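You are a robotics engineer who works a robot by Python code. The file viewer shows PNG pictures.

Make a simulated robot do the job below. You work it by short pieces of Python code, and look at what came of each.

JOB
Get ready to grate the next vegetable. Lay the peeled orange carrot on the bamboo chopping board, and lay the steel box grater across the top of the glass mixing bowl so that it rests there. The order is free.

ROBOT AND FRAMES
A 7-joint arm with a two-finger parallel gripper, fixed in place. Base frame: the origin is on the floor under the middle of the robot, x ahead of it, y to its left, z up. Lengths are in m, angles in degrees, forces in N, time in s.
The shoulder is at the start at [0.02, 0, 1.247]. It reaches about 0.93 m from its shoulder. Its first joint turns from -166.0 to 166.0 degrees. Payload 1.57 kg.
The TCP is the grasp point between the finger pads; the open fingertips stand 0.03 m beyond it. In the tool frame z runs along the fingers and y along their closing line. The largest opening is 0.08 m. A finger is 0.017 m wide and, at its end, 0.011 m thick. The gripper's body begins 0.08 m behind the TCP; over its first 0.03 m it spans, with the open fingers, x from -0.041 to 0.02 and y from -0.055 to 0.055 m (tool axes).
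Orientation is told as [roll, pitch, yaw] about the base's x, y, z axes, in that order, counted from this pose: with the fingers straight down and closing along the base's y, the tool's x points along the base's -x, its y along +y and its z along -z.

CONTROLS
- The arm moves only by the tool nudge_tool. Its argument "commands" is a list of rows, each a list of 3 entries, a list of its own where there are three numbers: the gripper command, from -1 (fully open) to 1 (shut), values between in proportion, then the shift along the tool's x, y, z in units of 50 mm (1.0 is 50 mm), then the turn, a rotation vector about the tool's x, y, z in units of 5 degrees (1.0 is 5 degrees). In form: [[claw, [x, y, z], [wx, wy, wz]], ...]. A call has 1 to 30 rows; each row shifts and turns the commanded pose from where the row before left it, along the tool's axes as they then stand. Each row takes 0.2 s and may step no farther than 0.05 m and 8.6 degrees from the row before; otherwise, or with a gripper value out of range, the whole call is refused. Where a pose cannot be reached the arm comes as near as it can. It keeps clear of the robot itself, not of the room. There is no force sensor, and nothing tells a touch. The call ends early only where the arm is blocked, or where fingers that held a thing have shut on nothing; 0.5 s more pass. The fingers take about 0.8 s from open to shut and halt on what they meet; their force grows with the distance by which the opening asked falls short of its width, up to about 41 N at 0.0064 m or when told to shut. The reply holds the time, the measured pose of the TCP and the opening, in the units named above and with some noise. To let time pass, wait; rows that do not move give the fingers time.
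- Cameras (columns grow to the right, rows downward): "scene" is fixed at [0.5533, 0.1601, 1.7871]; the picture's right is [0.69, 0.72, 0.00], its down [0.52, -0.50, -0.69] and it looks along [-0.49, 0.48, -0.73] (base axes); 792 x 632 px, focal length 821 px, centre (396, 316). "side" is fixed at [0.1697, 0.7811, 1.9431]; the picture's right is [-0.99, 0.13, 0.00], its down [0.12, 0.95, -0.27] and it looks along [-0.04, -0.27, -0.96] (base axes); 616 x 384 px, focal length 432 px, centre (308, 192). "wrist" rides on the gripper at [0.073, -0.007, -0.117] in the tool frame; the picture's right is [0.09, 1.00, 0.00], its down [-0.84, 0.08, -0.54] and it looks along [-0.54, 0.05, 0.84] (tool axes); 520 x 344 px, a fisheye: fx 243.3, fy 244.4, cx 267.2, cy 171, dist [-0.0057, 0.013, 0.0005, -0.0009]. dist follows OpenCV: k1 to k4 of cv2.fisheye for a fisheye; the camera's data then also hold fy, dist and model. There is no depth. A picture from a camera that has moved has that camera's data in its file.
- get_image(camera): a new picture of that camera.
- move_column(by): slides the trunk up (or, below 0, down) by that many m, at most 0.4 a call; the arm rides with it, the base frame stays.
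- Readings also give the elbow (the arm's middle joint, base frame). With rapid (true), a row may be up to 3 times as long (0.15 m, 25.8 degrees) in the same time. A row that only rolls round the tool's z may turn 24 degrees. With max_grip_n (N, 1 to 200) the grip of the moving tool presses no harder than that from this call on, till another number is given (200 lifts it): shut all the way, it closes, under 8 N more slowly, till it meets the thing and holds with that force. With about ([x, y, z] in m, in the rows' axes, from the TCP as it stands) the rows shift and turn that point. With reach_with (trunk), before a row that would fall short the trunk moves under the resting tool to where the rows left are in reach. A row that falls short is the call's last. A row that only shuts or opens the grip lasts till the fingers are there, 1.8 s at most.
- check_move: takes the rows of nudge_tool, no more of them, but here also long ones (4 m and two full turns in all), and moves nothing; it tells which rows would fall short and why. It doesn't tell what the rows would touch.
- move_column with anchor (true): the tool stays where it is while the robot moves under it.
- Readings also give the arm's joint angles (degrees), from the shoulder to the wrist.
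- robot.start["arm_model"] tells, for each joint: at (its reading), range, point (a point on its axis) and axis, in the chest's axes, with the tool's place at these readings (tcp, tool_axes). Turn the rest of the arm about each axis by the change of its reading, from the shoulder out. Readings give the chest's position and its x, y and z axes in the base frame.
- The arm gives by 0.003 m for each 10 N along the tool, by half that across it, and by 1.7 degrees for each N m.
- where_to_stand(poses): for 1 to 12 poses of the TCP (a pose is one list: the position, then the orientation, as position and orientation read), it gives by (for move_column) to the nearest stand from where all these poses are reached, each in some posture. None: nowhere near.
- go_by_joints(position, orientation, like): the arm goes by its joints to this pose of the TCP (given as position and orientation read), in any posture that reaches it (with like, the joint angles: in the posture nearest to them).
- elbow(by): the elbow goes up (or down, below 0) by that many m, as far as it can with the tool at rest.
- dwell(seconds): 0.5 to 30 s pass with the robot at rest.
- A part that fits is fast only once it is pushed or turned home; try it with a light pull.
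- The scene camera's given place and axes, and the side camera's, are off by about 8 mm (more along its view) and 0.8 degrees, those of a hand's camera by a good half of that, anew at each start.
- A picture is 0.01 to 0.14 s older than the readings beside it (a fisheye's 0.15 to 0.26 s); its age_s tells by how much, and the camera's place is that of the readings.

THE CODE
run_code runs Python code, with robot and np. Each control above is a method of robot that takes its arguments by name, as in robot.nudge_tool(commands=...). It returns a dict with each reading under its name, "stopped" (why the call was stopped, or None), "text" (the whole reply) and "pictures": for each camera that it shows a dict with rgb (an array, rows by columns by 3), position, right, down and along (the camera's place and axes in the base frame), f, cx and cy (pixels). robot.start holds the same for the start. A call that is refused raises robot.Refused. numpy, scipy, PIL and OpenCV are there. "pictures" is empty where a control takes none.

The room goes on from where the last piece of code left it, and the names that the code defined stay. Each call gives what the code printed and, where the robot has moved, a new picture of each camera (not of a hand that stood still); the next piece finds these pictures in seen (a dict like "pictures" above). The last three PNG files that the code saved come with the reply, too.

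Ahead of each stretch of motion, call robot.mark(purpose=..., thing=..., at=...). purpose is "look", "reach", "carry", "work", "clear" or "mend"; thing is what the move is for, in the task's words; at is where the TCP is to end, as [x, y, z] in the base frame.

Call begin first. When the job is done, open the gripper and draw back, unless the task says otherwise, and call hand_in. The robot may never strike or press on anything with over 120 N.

Request:
begin()

```text
The code runs in /workdir/runs/start0.
t: 0.0
position: [-0.0853, 0.4725, 1.2022]
orientation: [0.0, 0.0, 0.0]
width: 0.0798
joint angles: [-97.3, 23.2, 7.0, 96.4, -3.2, 60.6, 105.2]
elbow: [-0.0046, 0.1708, 1.563]
trunk travel left (down, up): [-0.427, 0.053]
chest position: [-0.0005, -0.0004, 1.2467]
chest axes: [[1.0, 0.0, 0.0], [0.0, 1.0, 0.0], [0.0, 0.0, 1.0]]
at 0 s; pictures: scene, wrist, side
```

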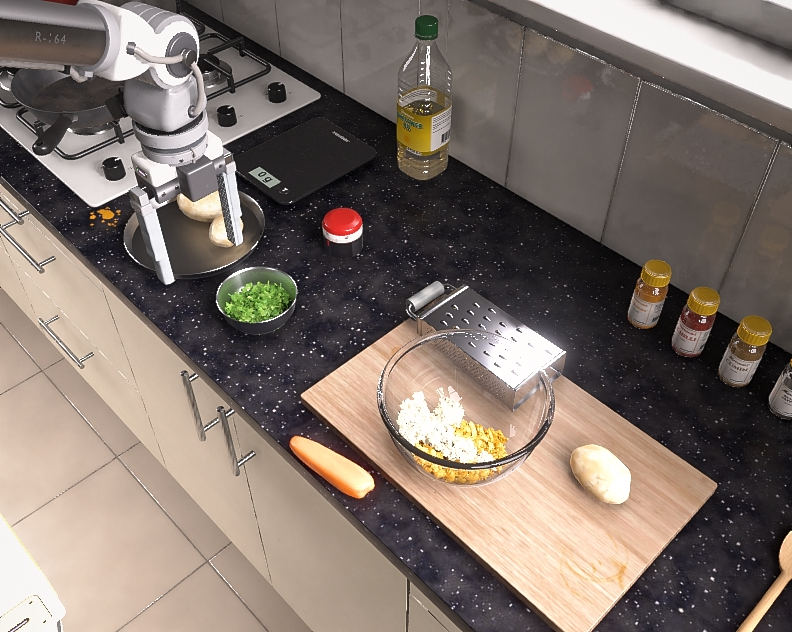

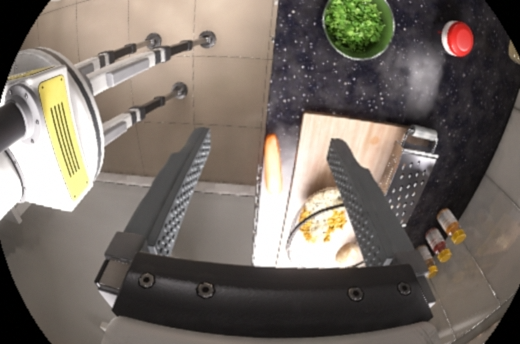

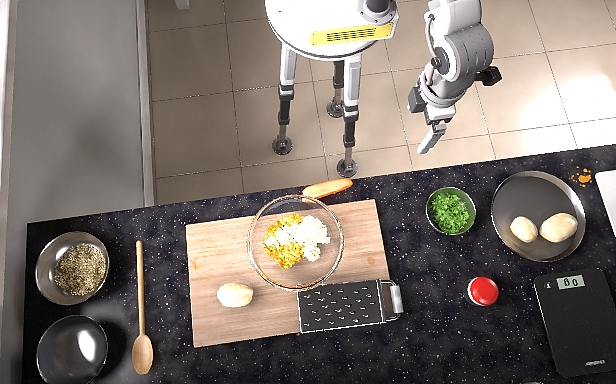

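```python
from PIL import Image
s=robot.start
print(s.keys())
print(s['arm_model'])
P=s['pictures']
for k,v in P.items():
    print(k,{a:(b if a!='rgb' else b.shape) for a,b in v.items()})
def crop(p,box,sc,name):
    im=Image.fromarray(p['rgb']).crop(box)
    im=im.resize((int(im.width*sc),int(im.height*sc)),Image.LANCZOS); im.save(name)
crop(P['scene'],(270,260,630,520),3.5,'a.png')
crop(P['side'],(170,160,430,360),5,'b.png')
crop(P['wrist'],(240,90,470,280),5,'c.png')
```

```text
dict_keys(['stopped', 'text', 't', 'position', 'orientation', 'width', 'joint angles', 'elbow', 'trunk travel left (down, up)', 'chest position', 'chest axes', 'pictures', 'arm_model'])
{'at': [-97.25, 23.19, 6.98, 96.4, -3.15, 60.58, 105.23], 'range': [[-164.0, 164.0], [-84.0, 118.0], [-147.0, 147.0], [2.0, 147.0], [-164.0, 164.0], [-115.0, 115.0], [-172.0, 172.0]], 'point': [[0.02, 0.0, -0.14], [0.02, 0.0, 0.0], [0.0146, 0.0422, 0.0993], [-0.006, 0.1711, 0.3175], [-0.0334, 0.2792, 0.2939], [-0.0863, 0.4736, 0.1804], [-0.0863, 0.4736, 0.1104]], 'axis': [[0.0, 0.0, -1.0], [-0.992, -0.1262, 0.0], [-0.0497, 0.3906, 0.9192], [-0.9706, -0.2361, 0.0478], [-0.2287, 0.8407, -0.4909], [-0.9649, -0.2625, 0.0], [0.0, 0.0003, -1.0]], 'slides': [False, False, False, False, False, False, False], 'tcp': [-0.0863, 0.4736, -0.0446], 'tool_axes': [[-1.0, 0.0001, 0.0], [0.0001, 1.0, 0.0003], [0.0, 0.0003, -1.0]]}
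scene {'position': array([0.5533, 0.1601, 1.7871]), 'right': array([0.693, 0.721, 0.   ]), 'down': array([ 0.5246, -0.5042, -0.686 ]), 'along': array([-0.4946,  0.4753, -0.7276]), 'f': 821.2, 'cx': 396.0, 'cy': 316.0, 'age_s': 0.052, 'rgb': (632, 792, 3)}
wrist {'position': array([-0.1599,  0.468 ,  1.3196]), 'right': array([-0.0909,  0.9959, -0.0019]), 'down': array([0.8366, 0.0774, 0.5422]), 'along': array([ 0.5402,  0.0477, -0.8403]), 'f': 243.3, 'cx': 267.2, 'cy': 171.0, 'fy': 244.4, 'dist': array([-0.0057,  0.013 ,  0.0005, -0.0009]), 'model': 'fisheye', 'age_s': 0.221, 'rgb': (344, 520, 3)}
side {'position': array([0.1697, 0.7811, 1.9431]), 'right': array([-0.9916,  0.1292,  0.    ]), 'down': array([ 0.1244,  0.9546, -0.2708]), 'along': array([-0.035 , -0.2685, -0.9626]), 'f': 431.9, 'cx': 308.0, 'cy': 192.0, 'age_s': 0.097, 'rgb': (384, 616, 3)}
at 0 s; pictures: a.png, b.png, c.png
```

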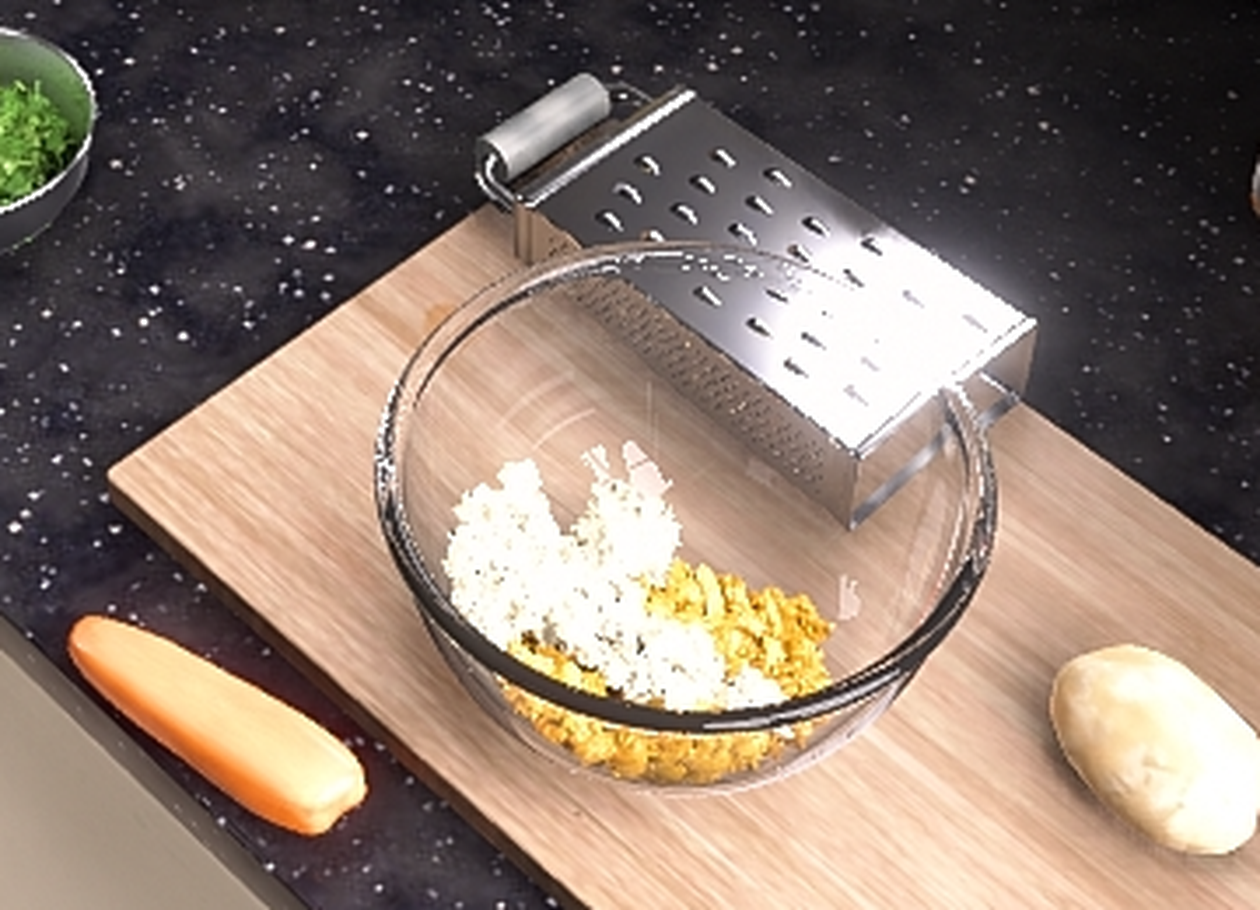

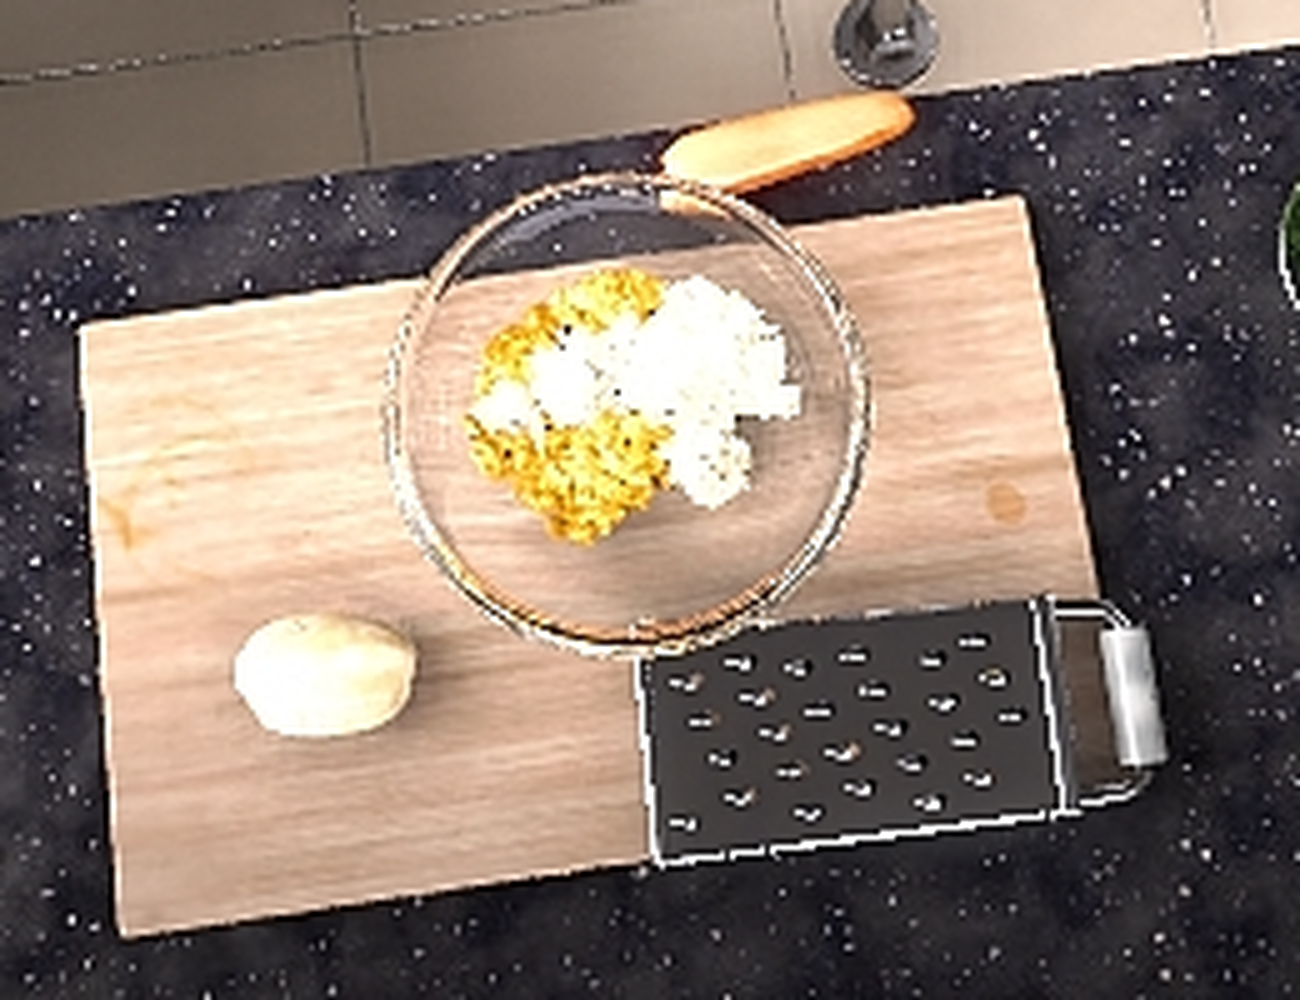

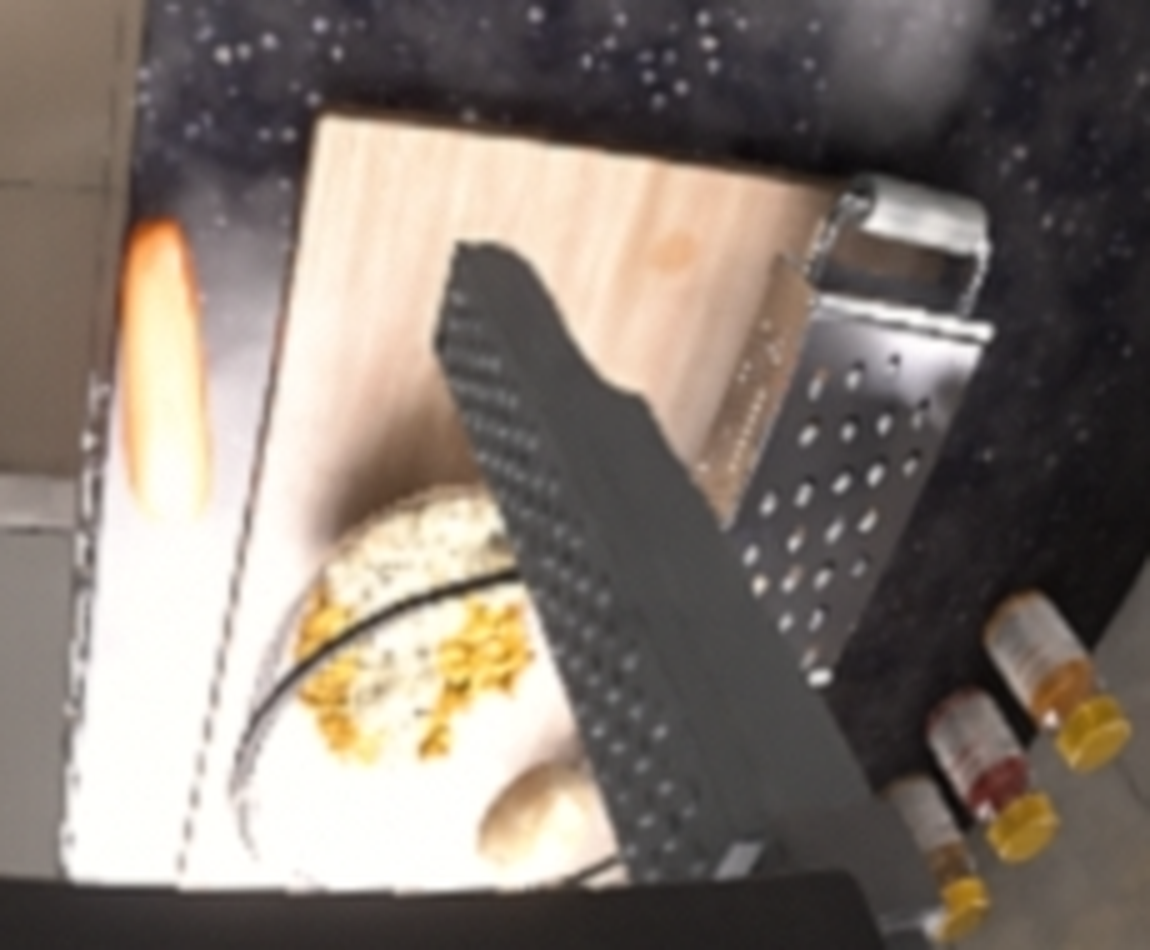

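```python
import cv2
from scipy.spatial.transform import Rotation as Rot
from scipy.optimize import least_squares
def camR(c):
    M=np.array([c['right'],c['down'],c['along']]).T
    u,_,vt=np.linalg.svd(M); return u@vt
def ray(c,uv):
    u,v=uv
    if c.get('model')=='fisheye':
        K=np.array([[c['f'],0,c['cx']],[0,c['fy'],c['cy']],[0,0,1.]])
        x,y=cv2.fisheye.undistortPoints(np.array([[[u,v]]],float),K,np.array(c['dist']))[0,0]
    else:
        x=(u-c['cx'])/c['f'];y=(v-c['cy'])/c['f']
    d=camR(c)@np.array([x,y,1]); return np.array(c['position']),d/np.linalg.norm(d)
def proj(c,X):
    X=np.atleast_2d(X); q=(X-c['position'])@camR(c)
    if c.get('model')=='fisheye':
        r=np.hypot(q[:,0],q[:,1]); th=np.arctan2(r,q[:,2]); k=c['dist']
        td=th*(1+k[0]*th**2+k[1]*th**4+k[2]*th**6+k[3]*th**8)
        return np.c_[c['cx']+c['f']*td*q[:,0]/r,c['cy']+c['fy']*td*q[:,1]/r]
    return np.c_[c['cx']+c['f']*q[:,0]/q[:,2],c['cy']+c['f']*q[:,1]/q[:,2]]
def tri(obs):
    A=np.zeros((3,3));b=np.zeros(3)
    for c,uv in obs:
        o,d=ray(c,uv);M=np.eye(3)-np.outer(d,d);A+=M;b+=M@o
    X=np.linalg.solve(A,b)
    return X,[np.round(proj(c,X)[0]-uv,1) for c,uv in obs]
def onz(c,uv,z):
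    o,d=ray(c,uv);return o+d*(z-o[2])/d[2]
sc=lambda x,y:np.array([270+x/3.5,260+y/3.5])
sd=lambda x,y:np.array([170+x/5,160+y/5])
wr=lambda x,y:np.array([240+x/5,90+y/5])
pts={'A':{'scene':sc(110,470),'side':sd(1024,197),'wrist':wr(320,118)},
'C':{'scene':(717,484),'side':sd(120,938)},
'G1':{'scene':sc(520,203),'side':sd(1046,598),'wrist':wr(815,297)},
'G2':{'scene':sc(690,92),'side':sd(1072,812),'wrist':wr(993,328)},
'G3':{'scene':sc(857,455),'side':sd(638,655)},
'G4':{'scene':sc(1036,321),'side':sd(658,864),'wrist':wr(825,680)},
'stain':{'scene':sc(443,318),'side':sd(1006,502),'wrist':wr(674,251)},
'timer':{'scene':(342,220),'side':(484,291),'wrist':(461,39)},
}
for k,v in pts.items():
    X,r=tri([(P[c],np.array(uv,float)) for c,uv in v.items()]);print(k,X.round(4),r)
crop(P['scene'],(0,0,792,632),2,'a.png')
crop(P['side'],(0,0,616,384),2.5,'b.png')
crop(P['wrist'],(0,0,520,344),3,'c.png')
```

```text
A [-0.0255  0.5392  0.9177] [array([-0.9, -2.3]), array([-0.6,  1.8]), array([-2.7, -0.1])]
C [0.4351 0.8216 0.9088] [array([-0.4, -0.1]), array([-0.2,  0.1])]
G1 [0.0037 0.7318 0.9521] [array([-0.2, -4.7]), array([-1. ,  1.4]), array([-3.6, -0.8])]
G2 [0.0072 0.8257 0.9532] [array([-1.3, -4.8]), array([-0.2,  2.1]), array([-4.,  0.])]
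G3 [0.1854 0.729  0.9475] [array([1.1, 0.2]), array([ 0.5, -0.4])]
G4 [0.191  0.8213 0.9635] [array([-0.4, -4.5]), array([-1. ,  1.2]), array([-2.5, -0.8])]
stain [0.0079 0.6846 0.9202] [array([-0.4, -3.3]), array([-0.3,  1.6]), array([-3.2, -0.2])]
timer [-0.2225  0.7864  0.9604] [array([-1.1, -3.7]), array([-0.4,  1.2]), array([-3.2,  0.3])]
at 0 s; pictures: a.png, b.png, c.png
```

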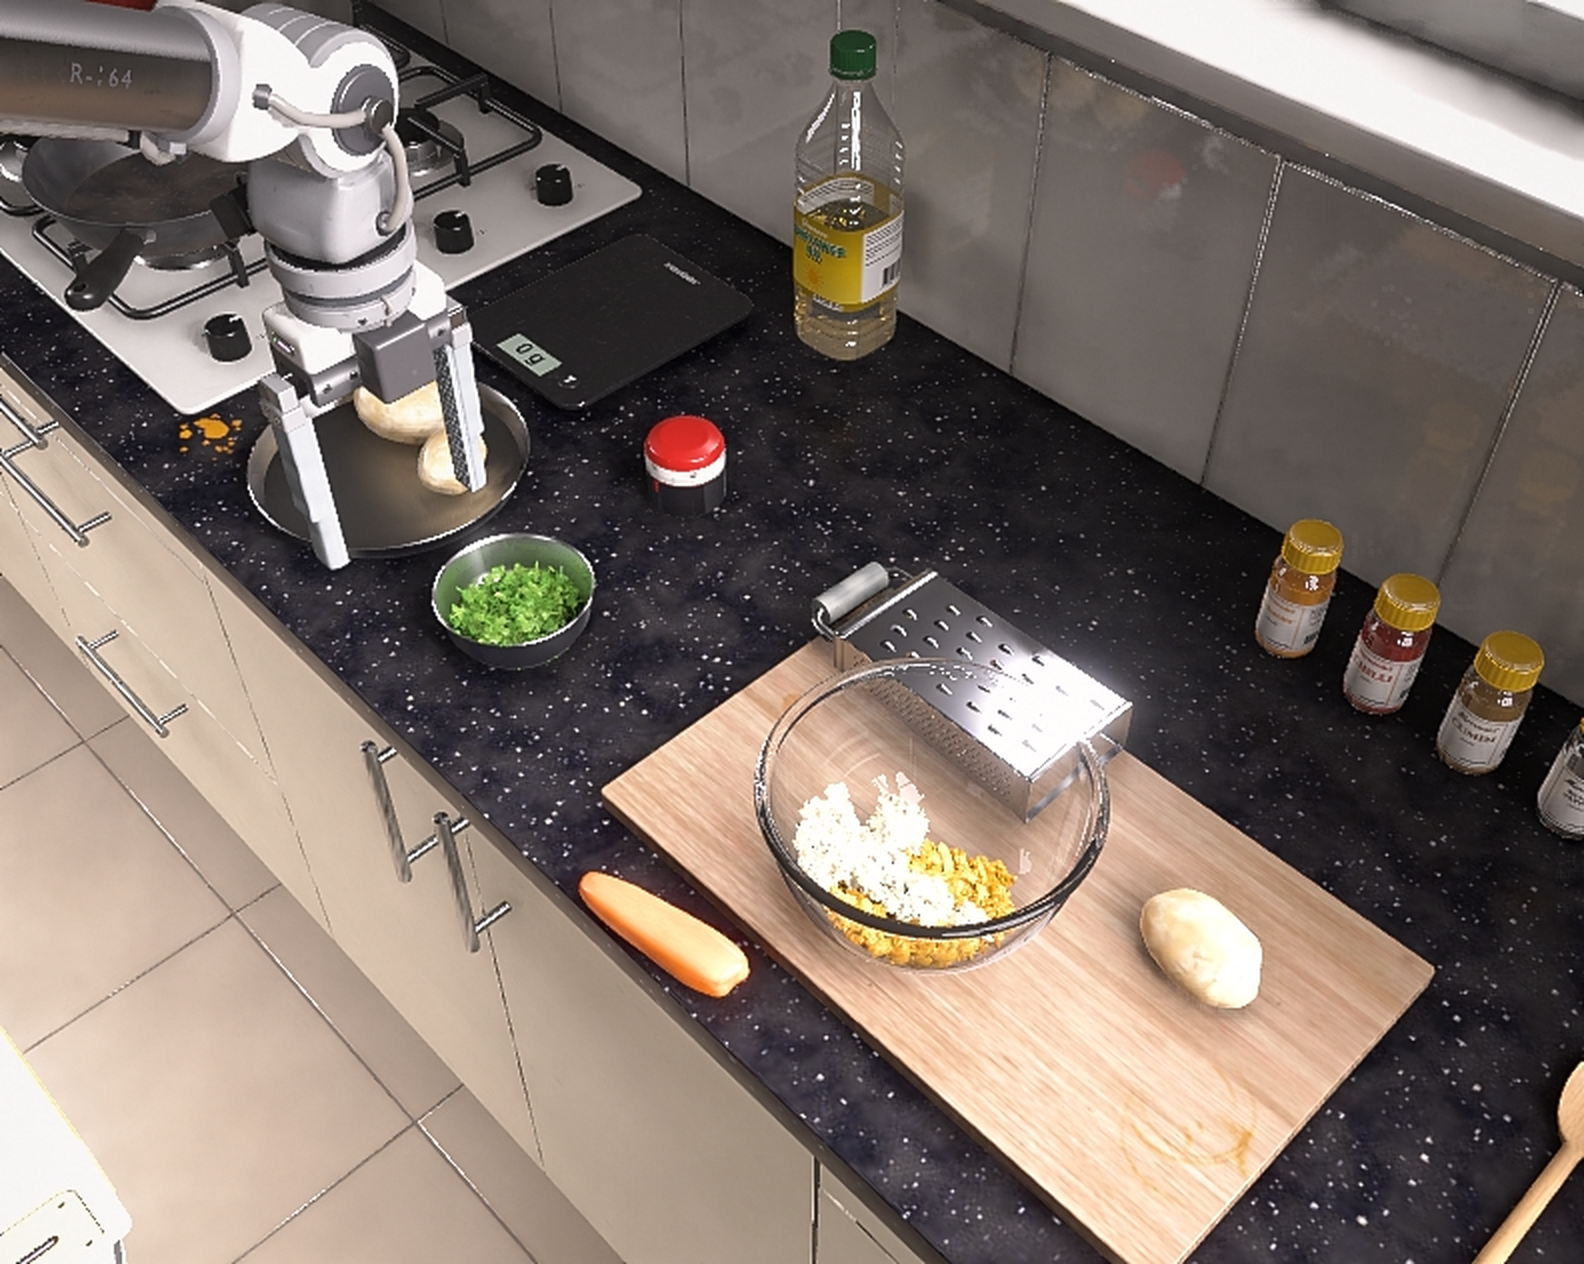

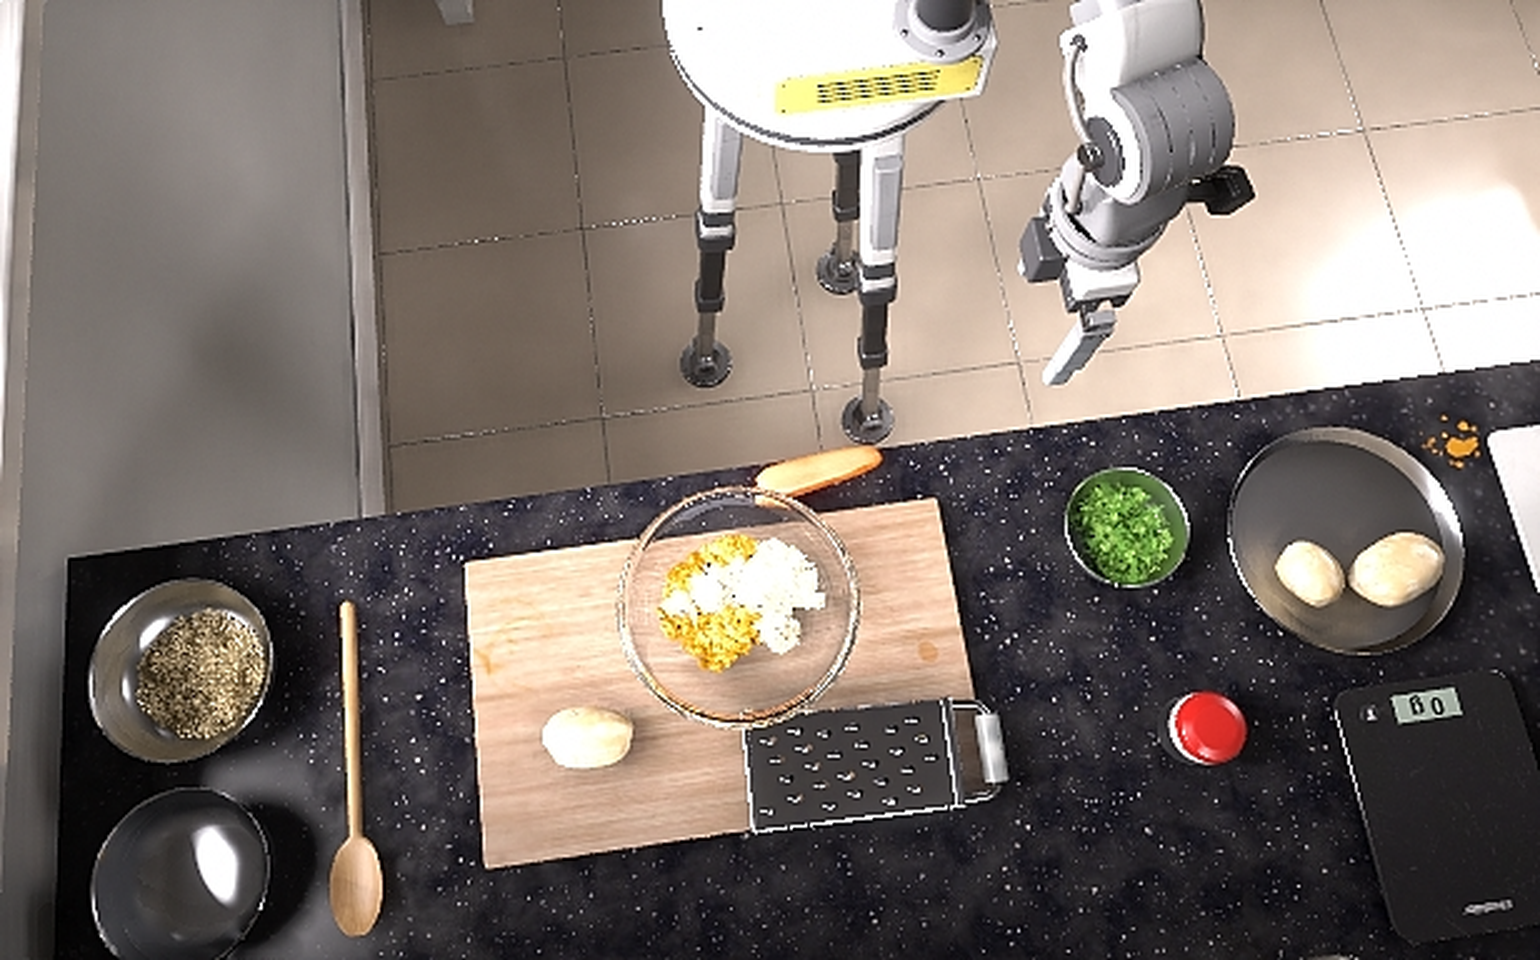

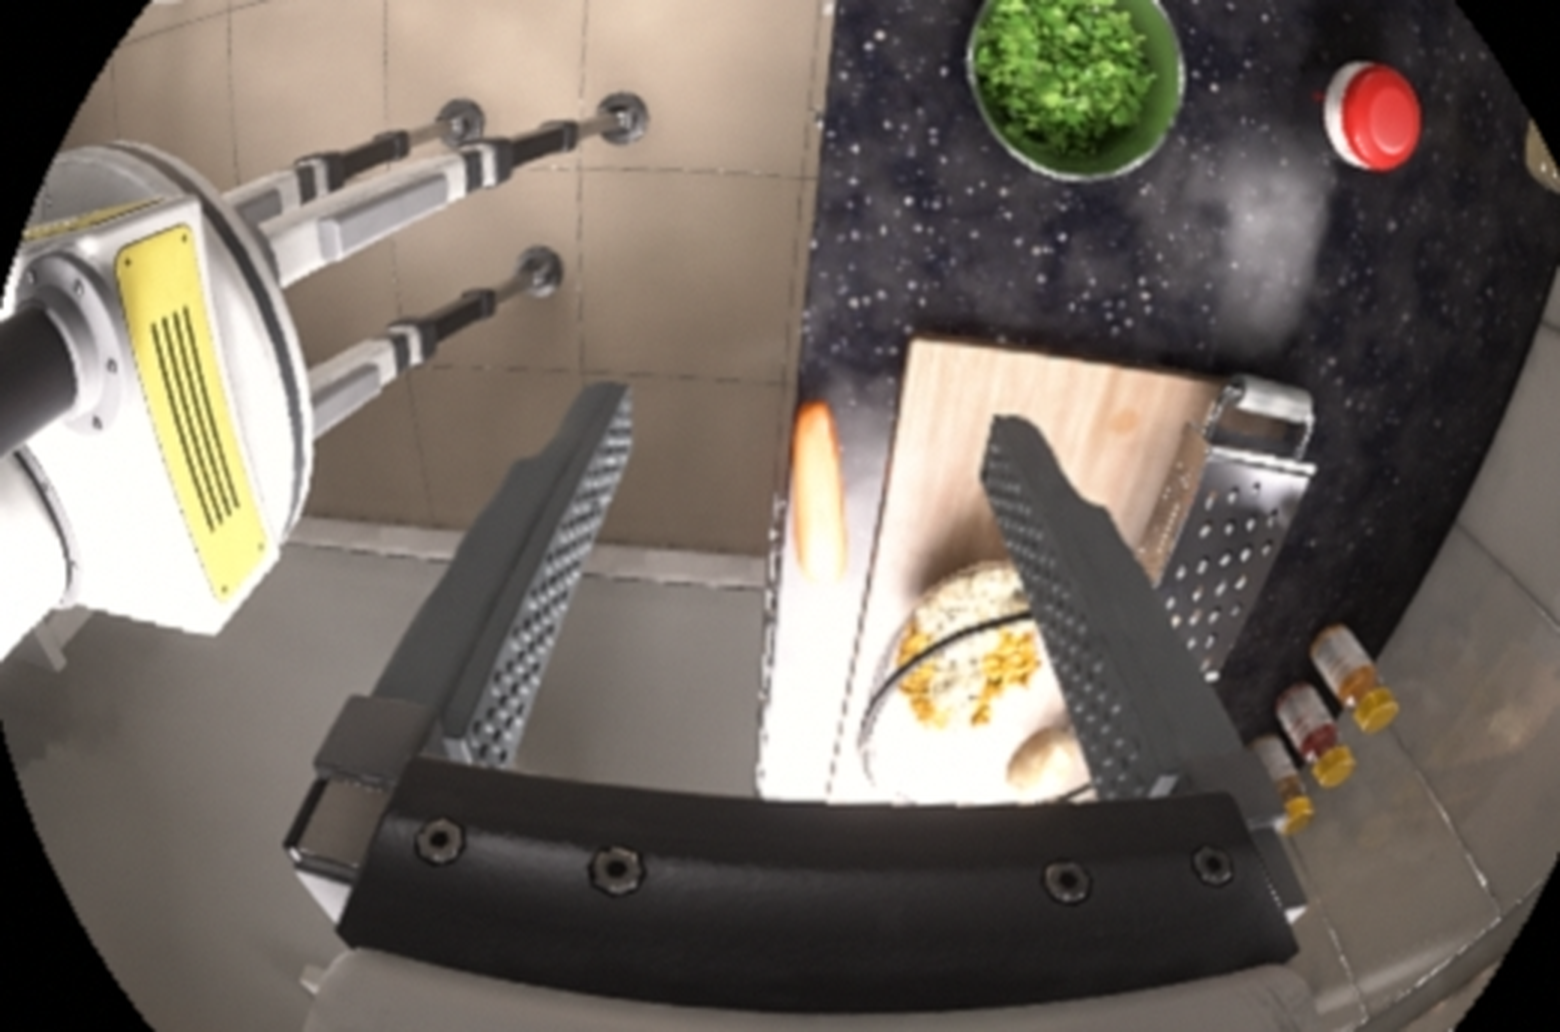

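```python
def avg(cam,n=6):
    L=[robot.get_image(camera=cam) for _ in range(n)]
    Q=[l['pictures'][cam] for l in L]
    p=dict(Q[0]); p['rgb']=np.mean([q['rgb'] for q in Q],0).round().astype(np.uint8)
    for k in ('position','right','down','along'): p[k]=np.mean([q[k] for q in Q],0)
    p['t']=L[-1].get('t')
    if 'position' in L[0]:
        p['tcp']=np.mean([l['position'] for l in L],0); p['ori']=np.mean([l['orientation'] for l in L],0)
    return p
V={}
V['scene']=avg('scene');V['side']=avg('side');V['w0']=avg('wrist')
print({k:(v.get('t'),v.get('tcp'),v.get('ori'),v['position']) for k,v in V.items()})
crop(V['scene'],(395,270,575,420),8,'a.png')
crop(V['side'],(285,265,415,345),11,'b.png')
crop(V['scene'],(110,140,310,340),6,'c.png')
```

```text
{'scene': (None, None, None, array([0.5533, 0.1601, 1.7871])), 'side': (None, None, None, array([0.1697, 0.7811, 1.9431])), 'w0': (None, None, None, array([-0.1599,  0.468 ,  1.3196]))}
at 0 s; pictures: a.png, b.png, c.png
```

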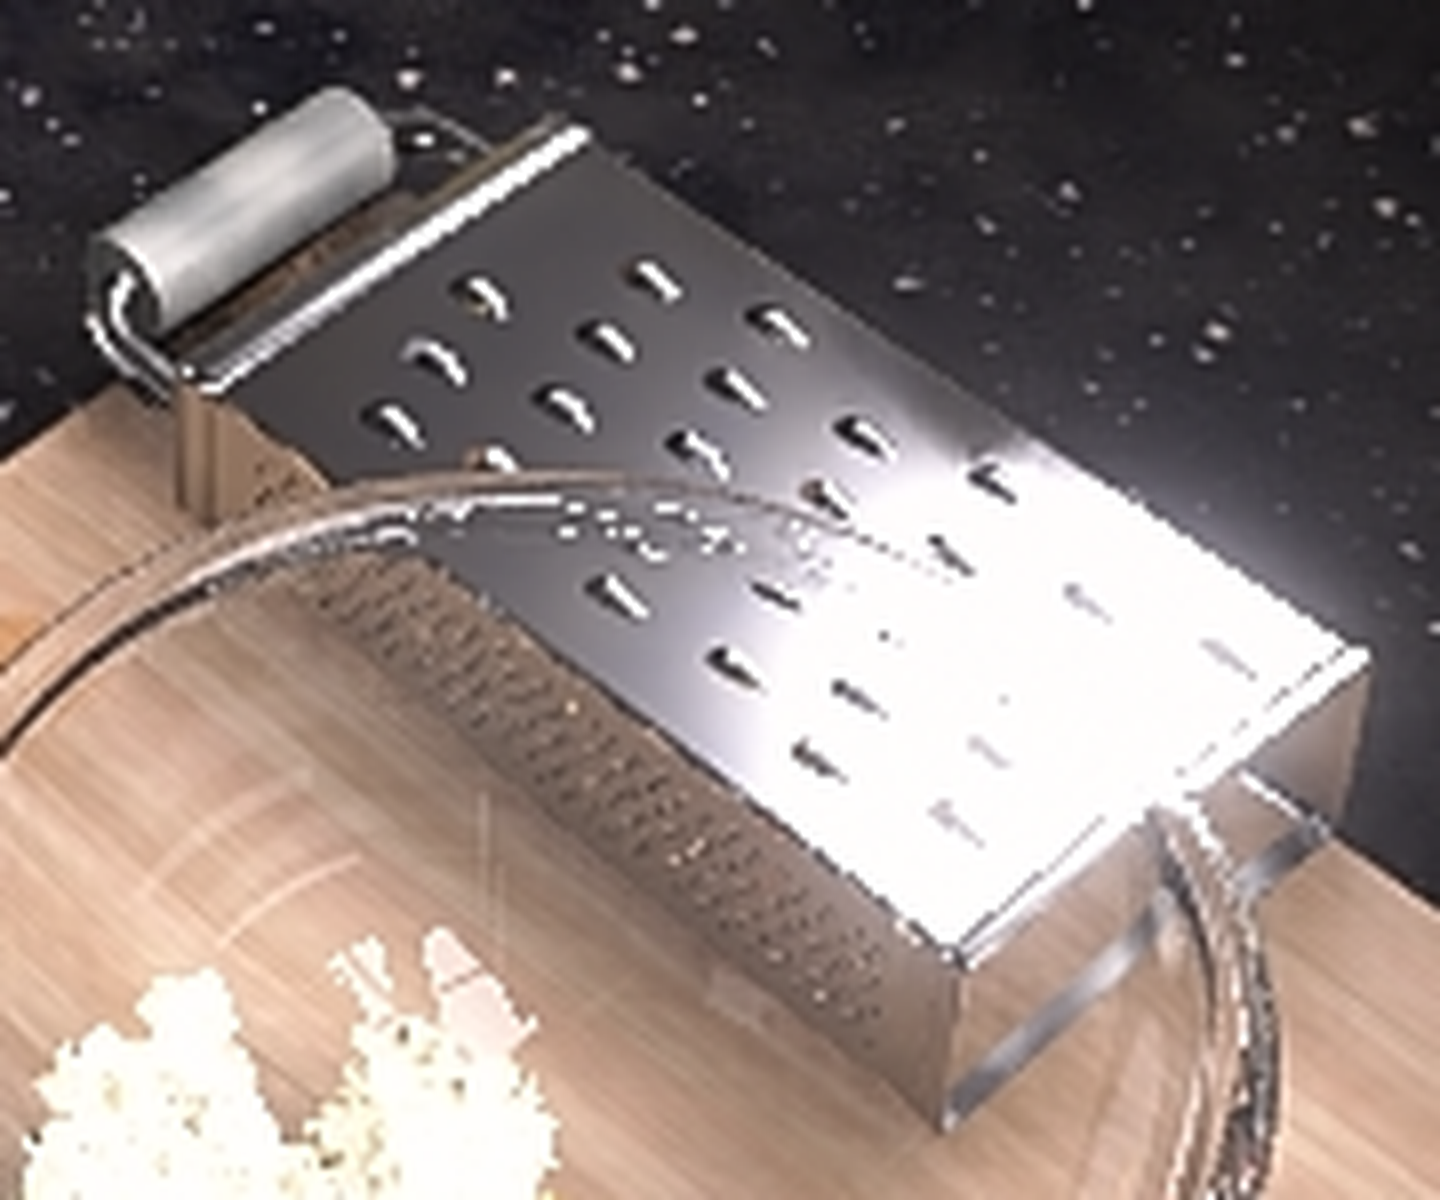

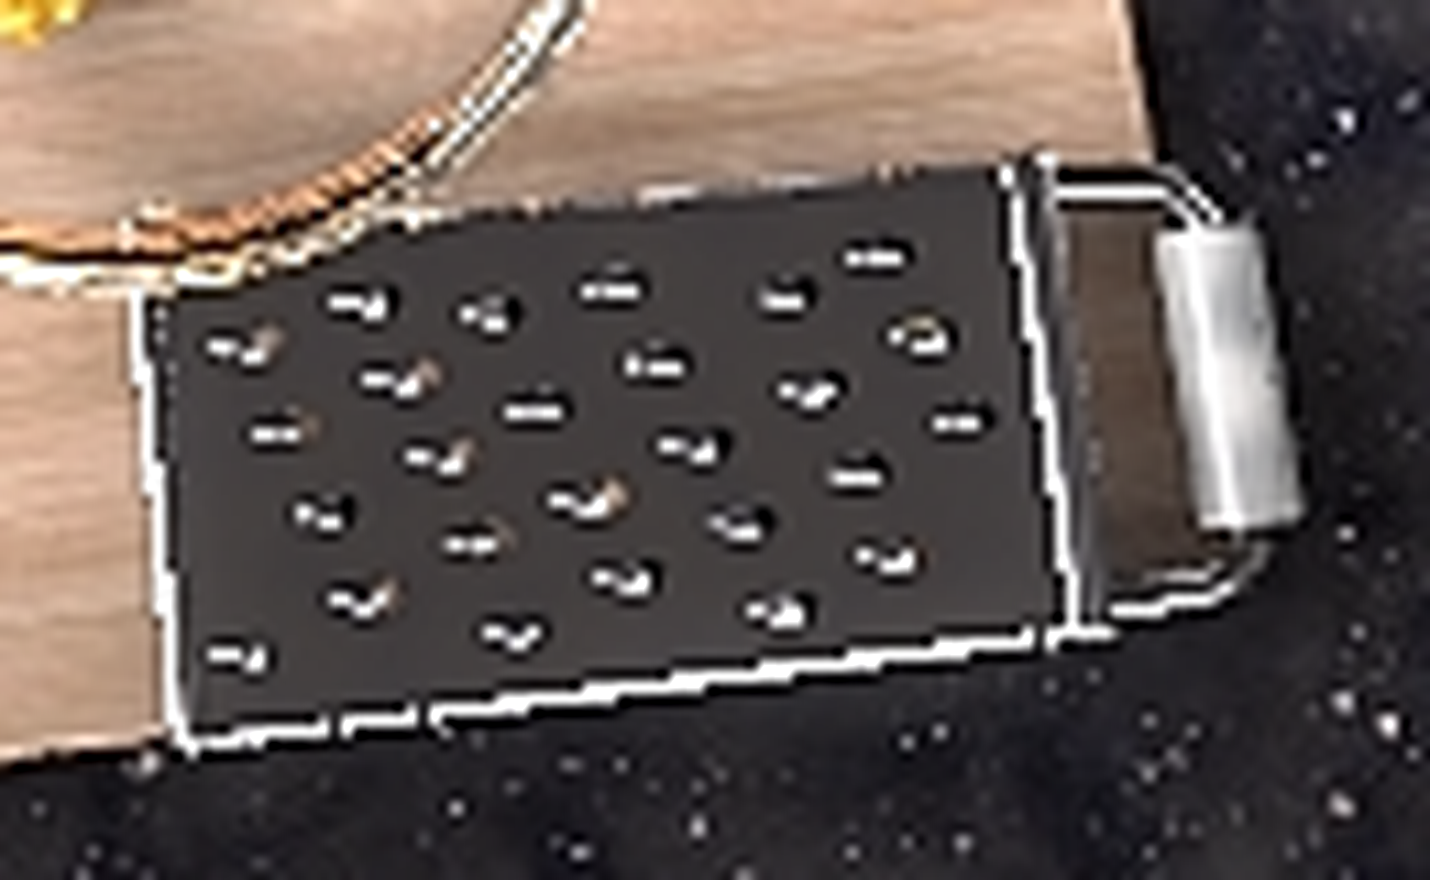

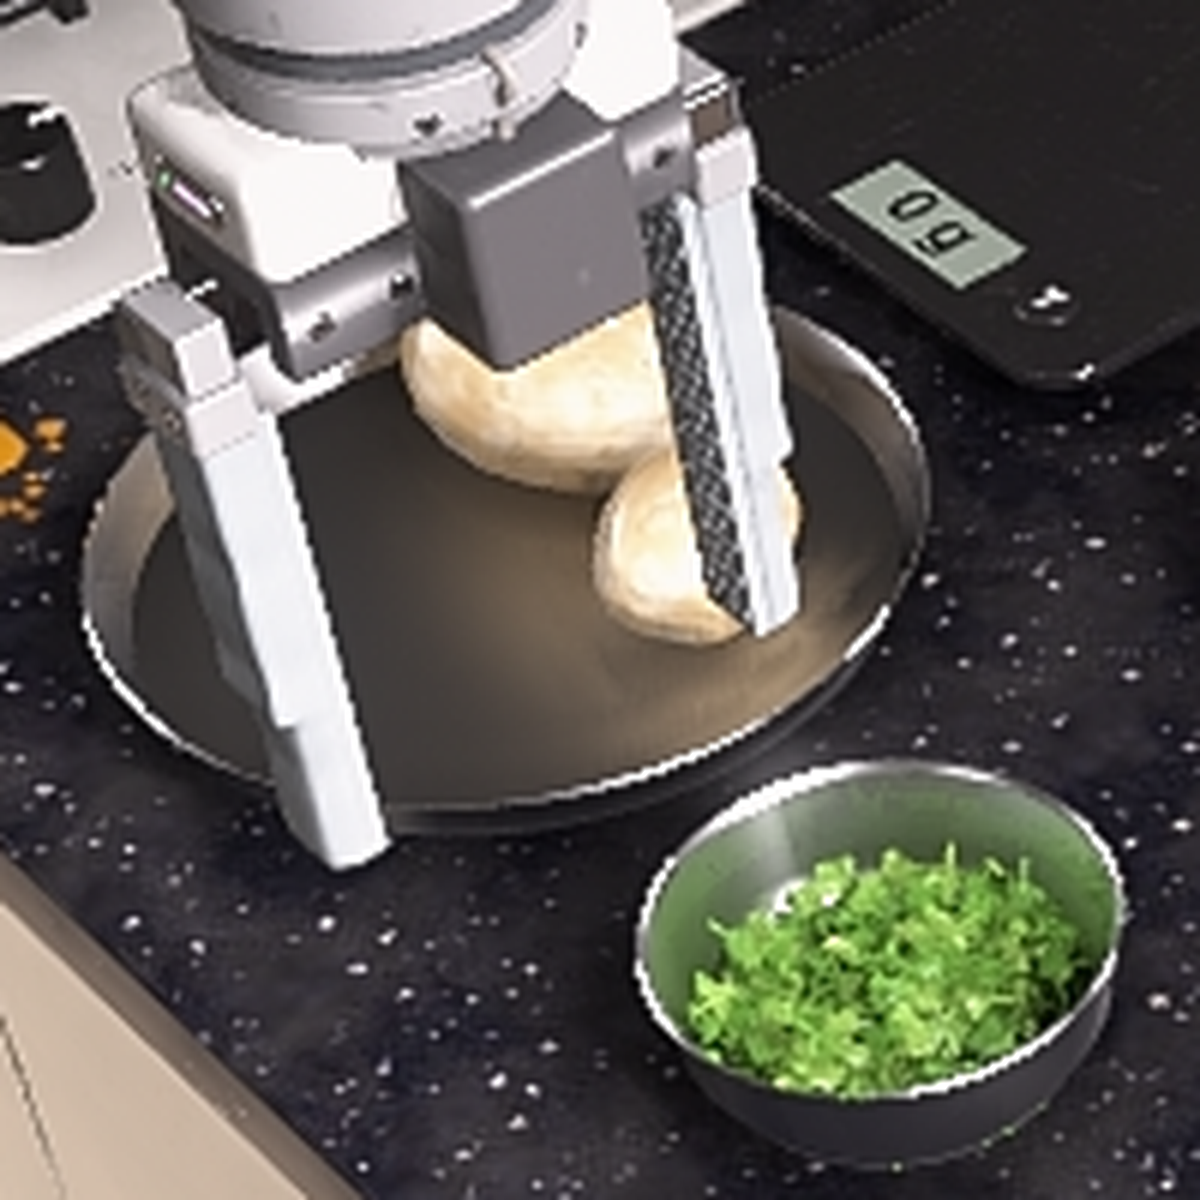

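```python
def ortho(c,z,xr,yr,res):
    xs=np.arange(xr[0],xr[1],res)+res/2; ys=np.arange(yr[1],yr[0],-res)-res/2
    X,Y=np.meshgrid(xs,ys); uv=proj(c,np.c_[X.ravel(),Y.ravel(),np.full(X.size,z)])-0.5
    return cv2.remap(c['rgb'],uv[:,0].reshape(X.shape).astype(np.float32),uv[:,1].reshape(X.shape).astype(np.float32),cv2.INTER_CUBIC)
for n,k in zip('abc',V):
    Image.fromarray(ortho(V[k],0.90,(-0.6,0.7),(0.42,1.12),0.001)).save(n+'.png')
T0=np.array([-0.0853,0.4725,1.2022])
for dx in(-1,1):
  for dy in(-1,1):
    X=T0+[dx*.0085,dy*.04,-0.03]
    print(dx,dy,(proj(V['scene'],X)[0]-[110,140])*6,proj(V['side'],X)[0]*2.5,proj(V['w0'],X)[0]*3)
```

```text
-1 -1 [331.69839382 753.88278206] [1046.34255546  279.63547036] [617.5803261  389.83693557]
-1 1 [691.96241051 553.60185405] [1067.1062658  374.5438146] [971.62953354 419.25612105]
1 -1 [383.92289637 800.47718084] [1024.97948227  282.19844321] [619.64874521 456.6221819 ]
1 1 [745.31277723 596.46650741] [1045.20049951  377.24231301] [957.3139598  483.62658034]
at 0 s; pictures: a.png, b.png, c.png
```

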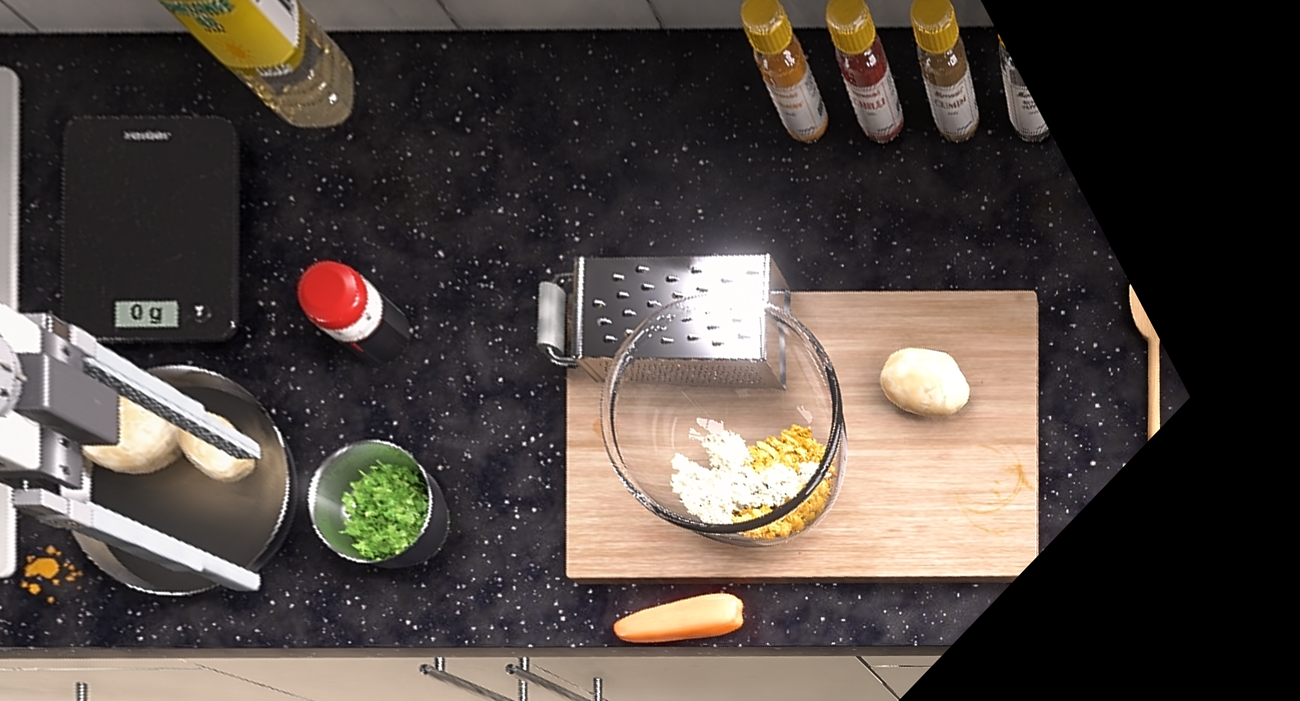

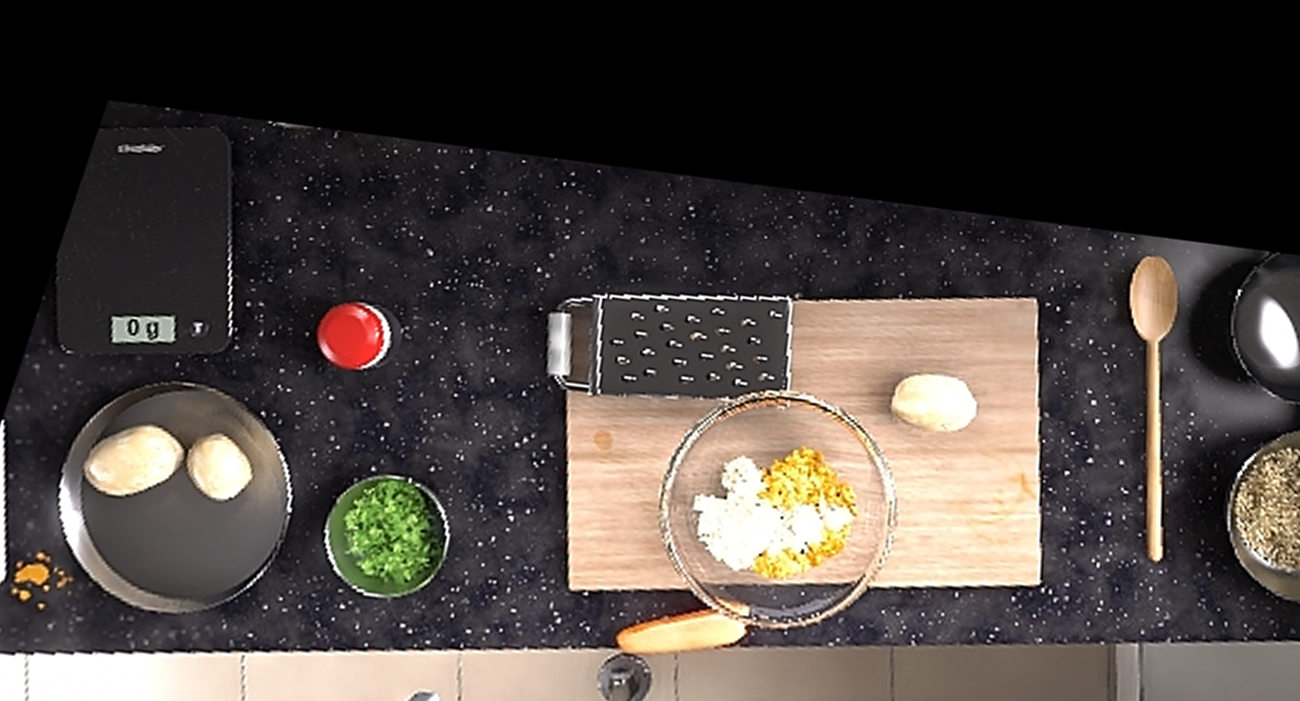

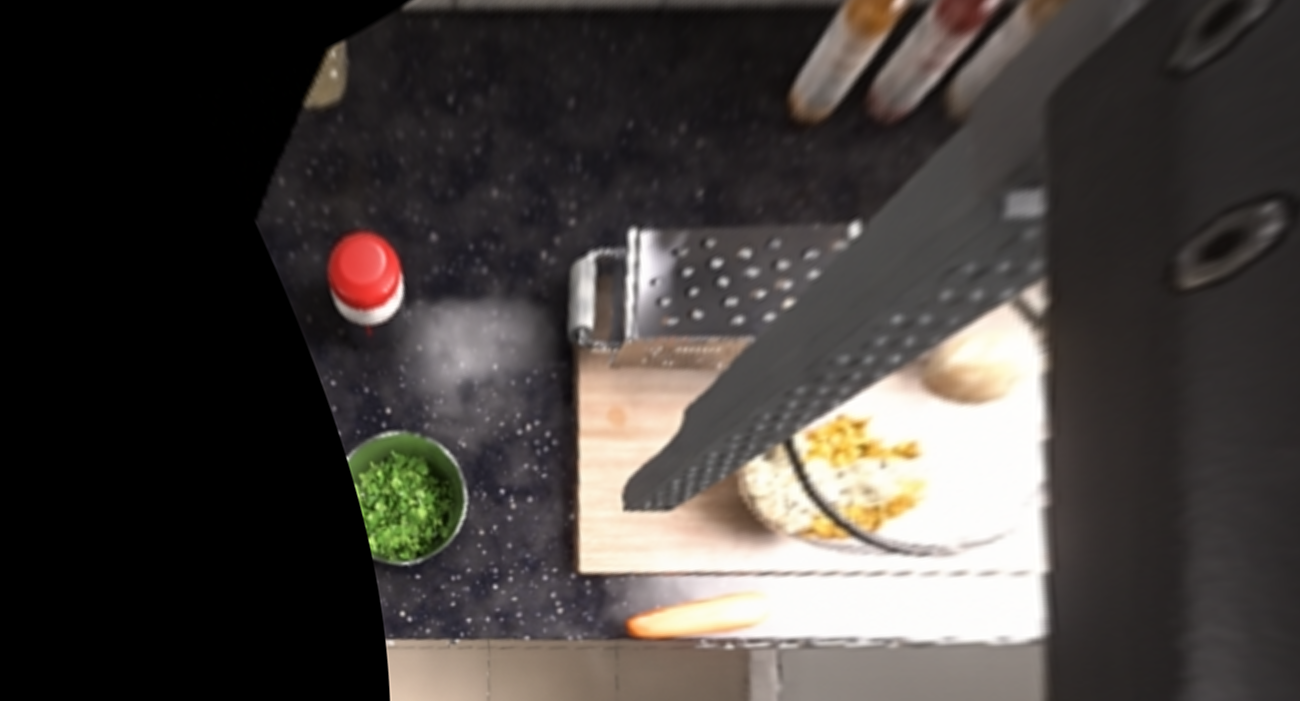

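```python
def adj(c,p):
    R=camR(c); d=dict(c); d['position']=np.array(c['position'])+R@p[:3]
    R2=R@Rot.from_rotvec(p[3:6]).as_matrix(); d['right'],d['down'],d['along']=R2.T; return d
def hp(im):
    g=cv2.cvtColor(im,cv2.COLOR_RGB2GRAY).astype(np.float32)
    return cv2.GaussianBlur(g,(0,0),1.6)-cv2.GaussianBlur(g,(0,0),8)
XR=(-0.6,0.7);YR=(0.42,1.12)
def match(ca,cb,z,cells,h=22,s=25,thr=0.55):
    oa=ortho(ca,z,XR,YR,.001);ob=ortho(cb,z,XR,YR,.001);A=hp(oa);B=hp(ob);out=[]
    for (u,v) in cells:
        if v-h-s<0 or v+h+s>=A.shape[0] or u-h-s<0 or u+h+s>=A.shape[1]: continue
        r=cv2.matchTemplate(B[v-h-s:v+h+s+1,u-h-s:u+h+s+1],A[v-h:v+h+1,u-h:u+h+1],cv2.TM_CCOEFF_NORMED)
        j,i=np.unravel_index(r.argmax(),r.shape)
        if r.max()<thr or min(i,j)==0 or max(i,j)==2*s: continue
        di=.5*(r[j,i-1]-r[j,i+1])/(r[j,i-1]-2*r[j,i]+r[j,i+1]);dj=.5*(r[j-1,i]-r[j+1,i])/(r[j-1,i]-2*r[j,i]+r[j+1,i])
        W=lambda u,v:np.array([XR[0]+(u+.5)*.001,YR[1]-(v+.5)*.001,z])
        out.append((proj(ca,W(u,v))[0],proj(cb,W(u+i+di-s,v+j+dj-s))[0]))
    return out
cells=[(u,v) for u in range(380,740,40) for v in range(70,230,40)]+[(u,v) for u in (440,480,510) for v in range(240,420,40)]+[(u,v) for u in (480,510,540) for v in range(420,630,40)]+[(u,620) for u in list(range(300,600,40))+list(range(790,960,40))]+[(u,v) for u in range(820,1080,40) for v in (180,220,260)]+[(u,v) for u in (1070,1105) for v in range(300,480,40)]+[(45,575),(280,180),(320,180),(280,220),(320,220),(320,400)]
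M=[('scene','side',match(V['scene'],V['side'],.9,cells)),('scene','w0',match(V['scene'],V['w0'],.9,cells)),('side','w0',match(V['side'],V['w0'],.9,cells))]
print([len(m[2]) for m in M])
T0=np.array([-0.0858,0.473,1.2022])
known=[('scene',T0+[.0085,-.04,-.03],np.array([110,140])+np.array([390,848])/6,1.5),
('scene',T0+[.0085,.04,-.03],np.array([110,140])+np.array([753,634])/6,1.5),
('side',T0+[0,.045,-.03],np.array([1053,381])/2.5,1.2),
('w0',T0+[-.0085,-.04,-.03],np.array([629,383])/3,2),('w0',T0+[-.0085,.04,-.03],np.array([994,415])/3,2)]
free=[{('w0' if c=='wrist' else c):np.array(uv,float) for c,uv in v.items()} for k,v in pts.items() if k!='timer']
free.append({'side':np.array([868,420])/2.5,'w0':np.array([622,118])/3});free.append({'side':np.array([706,363])/2.5,'w0':np.array([539,271])/3});free.append({'side':np.array([839,272])/2.5,'w0':np.array([459,122])/3})
def cams(x):
    return {k:adj(V[k],x[0:6] if k.startswith('scene') else x[6:12] if k.startswith('side') else x[12:18]) for k in V}
def res(x):
    C=cams(x);r=[]
    sg=np.array([.005,.005,.008,.008,.008,.008]);r+=list(x[0:6]/sg)+list(x[6:12]/sg)+list(x[12:18]/(sg*.6))
    for a,b,m in M:
        if not m: continue
        X=np.array([onz(C[a],ua,x[18]) for ua,ub in m]);r+=list(((proj(C[b],X)-np.array([ub for ua,ub in m]))/.4).ravel())
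    for k,X,uv,s_ in known: r+=list((proj(C[k],X)[0]-uv)/s_)
    for f in free:
        X,_=tri([(C[k],uv) for k,uv in f.items()])
        for k,uv in f.items(): r+=list((proj(C[k],X)[0]-uv)/1.0)
    return np.array(r)
x0=np.zeros(19);x0[18]=.9
sol=least_squares(res,x0,loss='soft_l1',x_scale=.005);xb=sol.x;C=cams(xb)
print(xb.round(4),np.sqrt(np.diag(np.linalg.inv(sol.jac.T@sol.jac))).round(4),np.median(abs(sol.fun)))
for k,X,uv,s_ in known: print(k,proj(C[k],X)[0]-uv)
for f in free: X,r=tri([(C[k],uv) for k,uv in f.items()]);print(X.round(4),r)
```

```text
[92, 72, 46]
[-1.800e-03 -2.300e-03  2.400e-03  7.400e-03  1.000e-04 -2.000e-03
 -4.000e-04  3.700e-03  1.200e-03  1.200e-03  3.500e-03  7.000e-03
 -3.700e-03  1.400e-03  1.600e-03  5.900e-03  1.800e-03 -7.000e-04
  9.083e-01] [0.0028 0.0015 0.0055 0.0008 0.0025 0.0025 0.0025 0.0025 0.005  0.0021
 0.002  0.0034 0.001  0.001  0.0016 0.0015 0.0023 0.003  0.0023] 0.21457651012426027
scene [ 0.25562957 -0.768733  ]
scene [0.16273766 0.91800915]
side [ 0.58669221 -1.61495408]
w0 [1.32120587 0.36336833]
w0 [-1.34852488  0.05432143]
[-0.0284  0.5407  0.9246] [array([-1. ,  0.4]), array([-0.2,  0. ]), array([0.7, 0.2])]
[0.4291 0.8205 0.9237] [array([0.5, 0.1]), array([ 0.2, -0.2])]
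[0.0012 0.7325 0.9566] [array([ 0.2, -0.4]), array([-0.1, -0. ]), array([-0.2, -0.2])]
[0.0049 0.8265 0.9574] [array([-0.6, -0.2]), array([0.9, 0.8]), array([-1. ,  0.8])]
[0.1823 0.7307 0.9597] [array([2.6, 0.5]), array([ 1.2, -1. ])]
[0.1877 0.8213 0.9676] [array([-0.3,  0.3]), array([0.2, 0.2]), array([-0. ,  0.2])]
[0.0052 0.6853 0.9254] [array([-0.2,  0.6]), array([0.4, 0.1]), array([0.1, 0.4])]
[-0.1054  0.156   0.0183] [array([0.1, 0.1]), array([-0.1,  0.1])]
[ 0.1826 -0.0018  0.0123] [array([0.1, 0.2]), array([-0.1,  0. ])]
[-0.1057 -0.1805 -0.0347] [array([-0. , -0.1]), array([ 0.1, -0. ])]
at 0 s; pictures: none, as the robot has not moved
```

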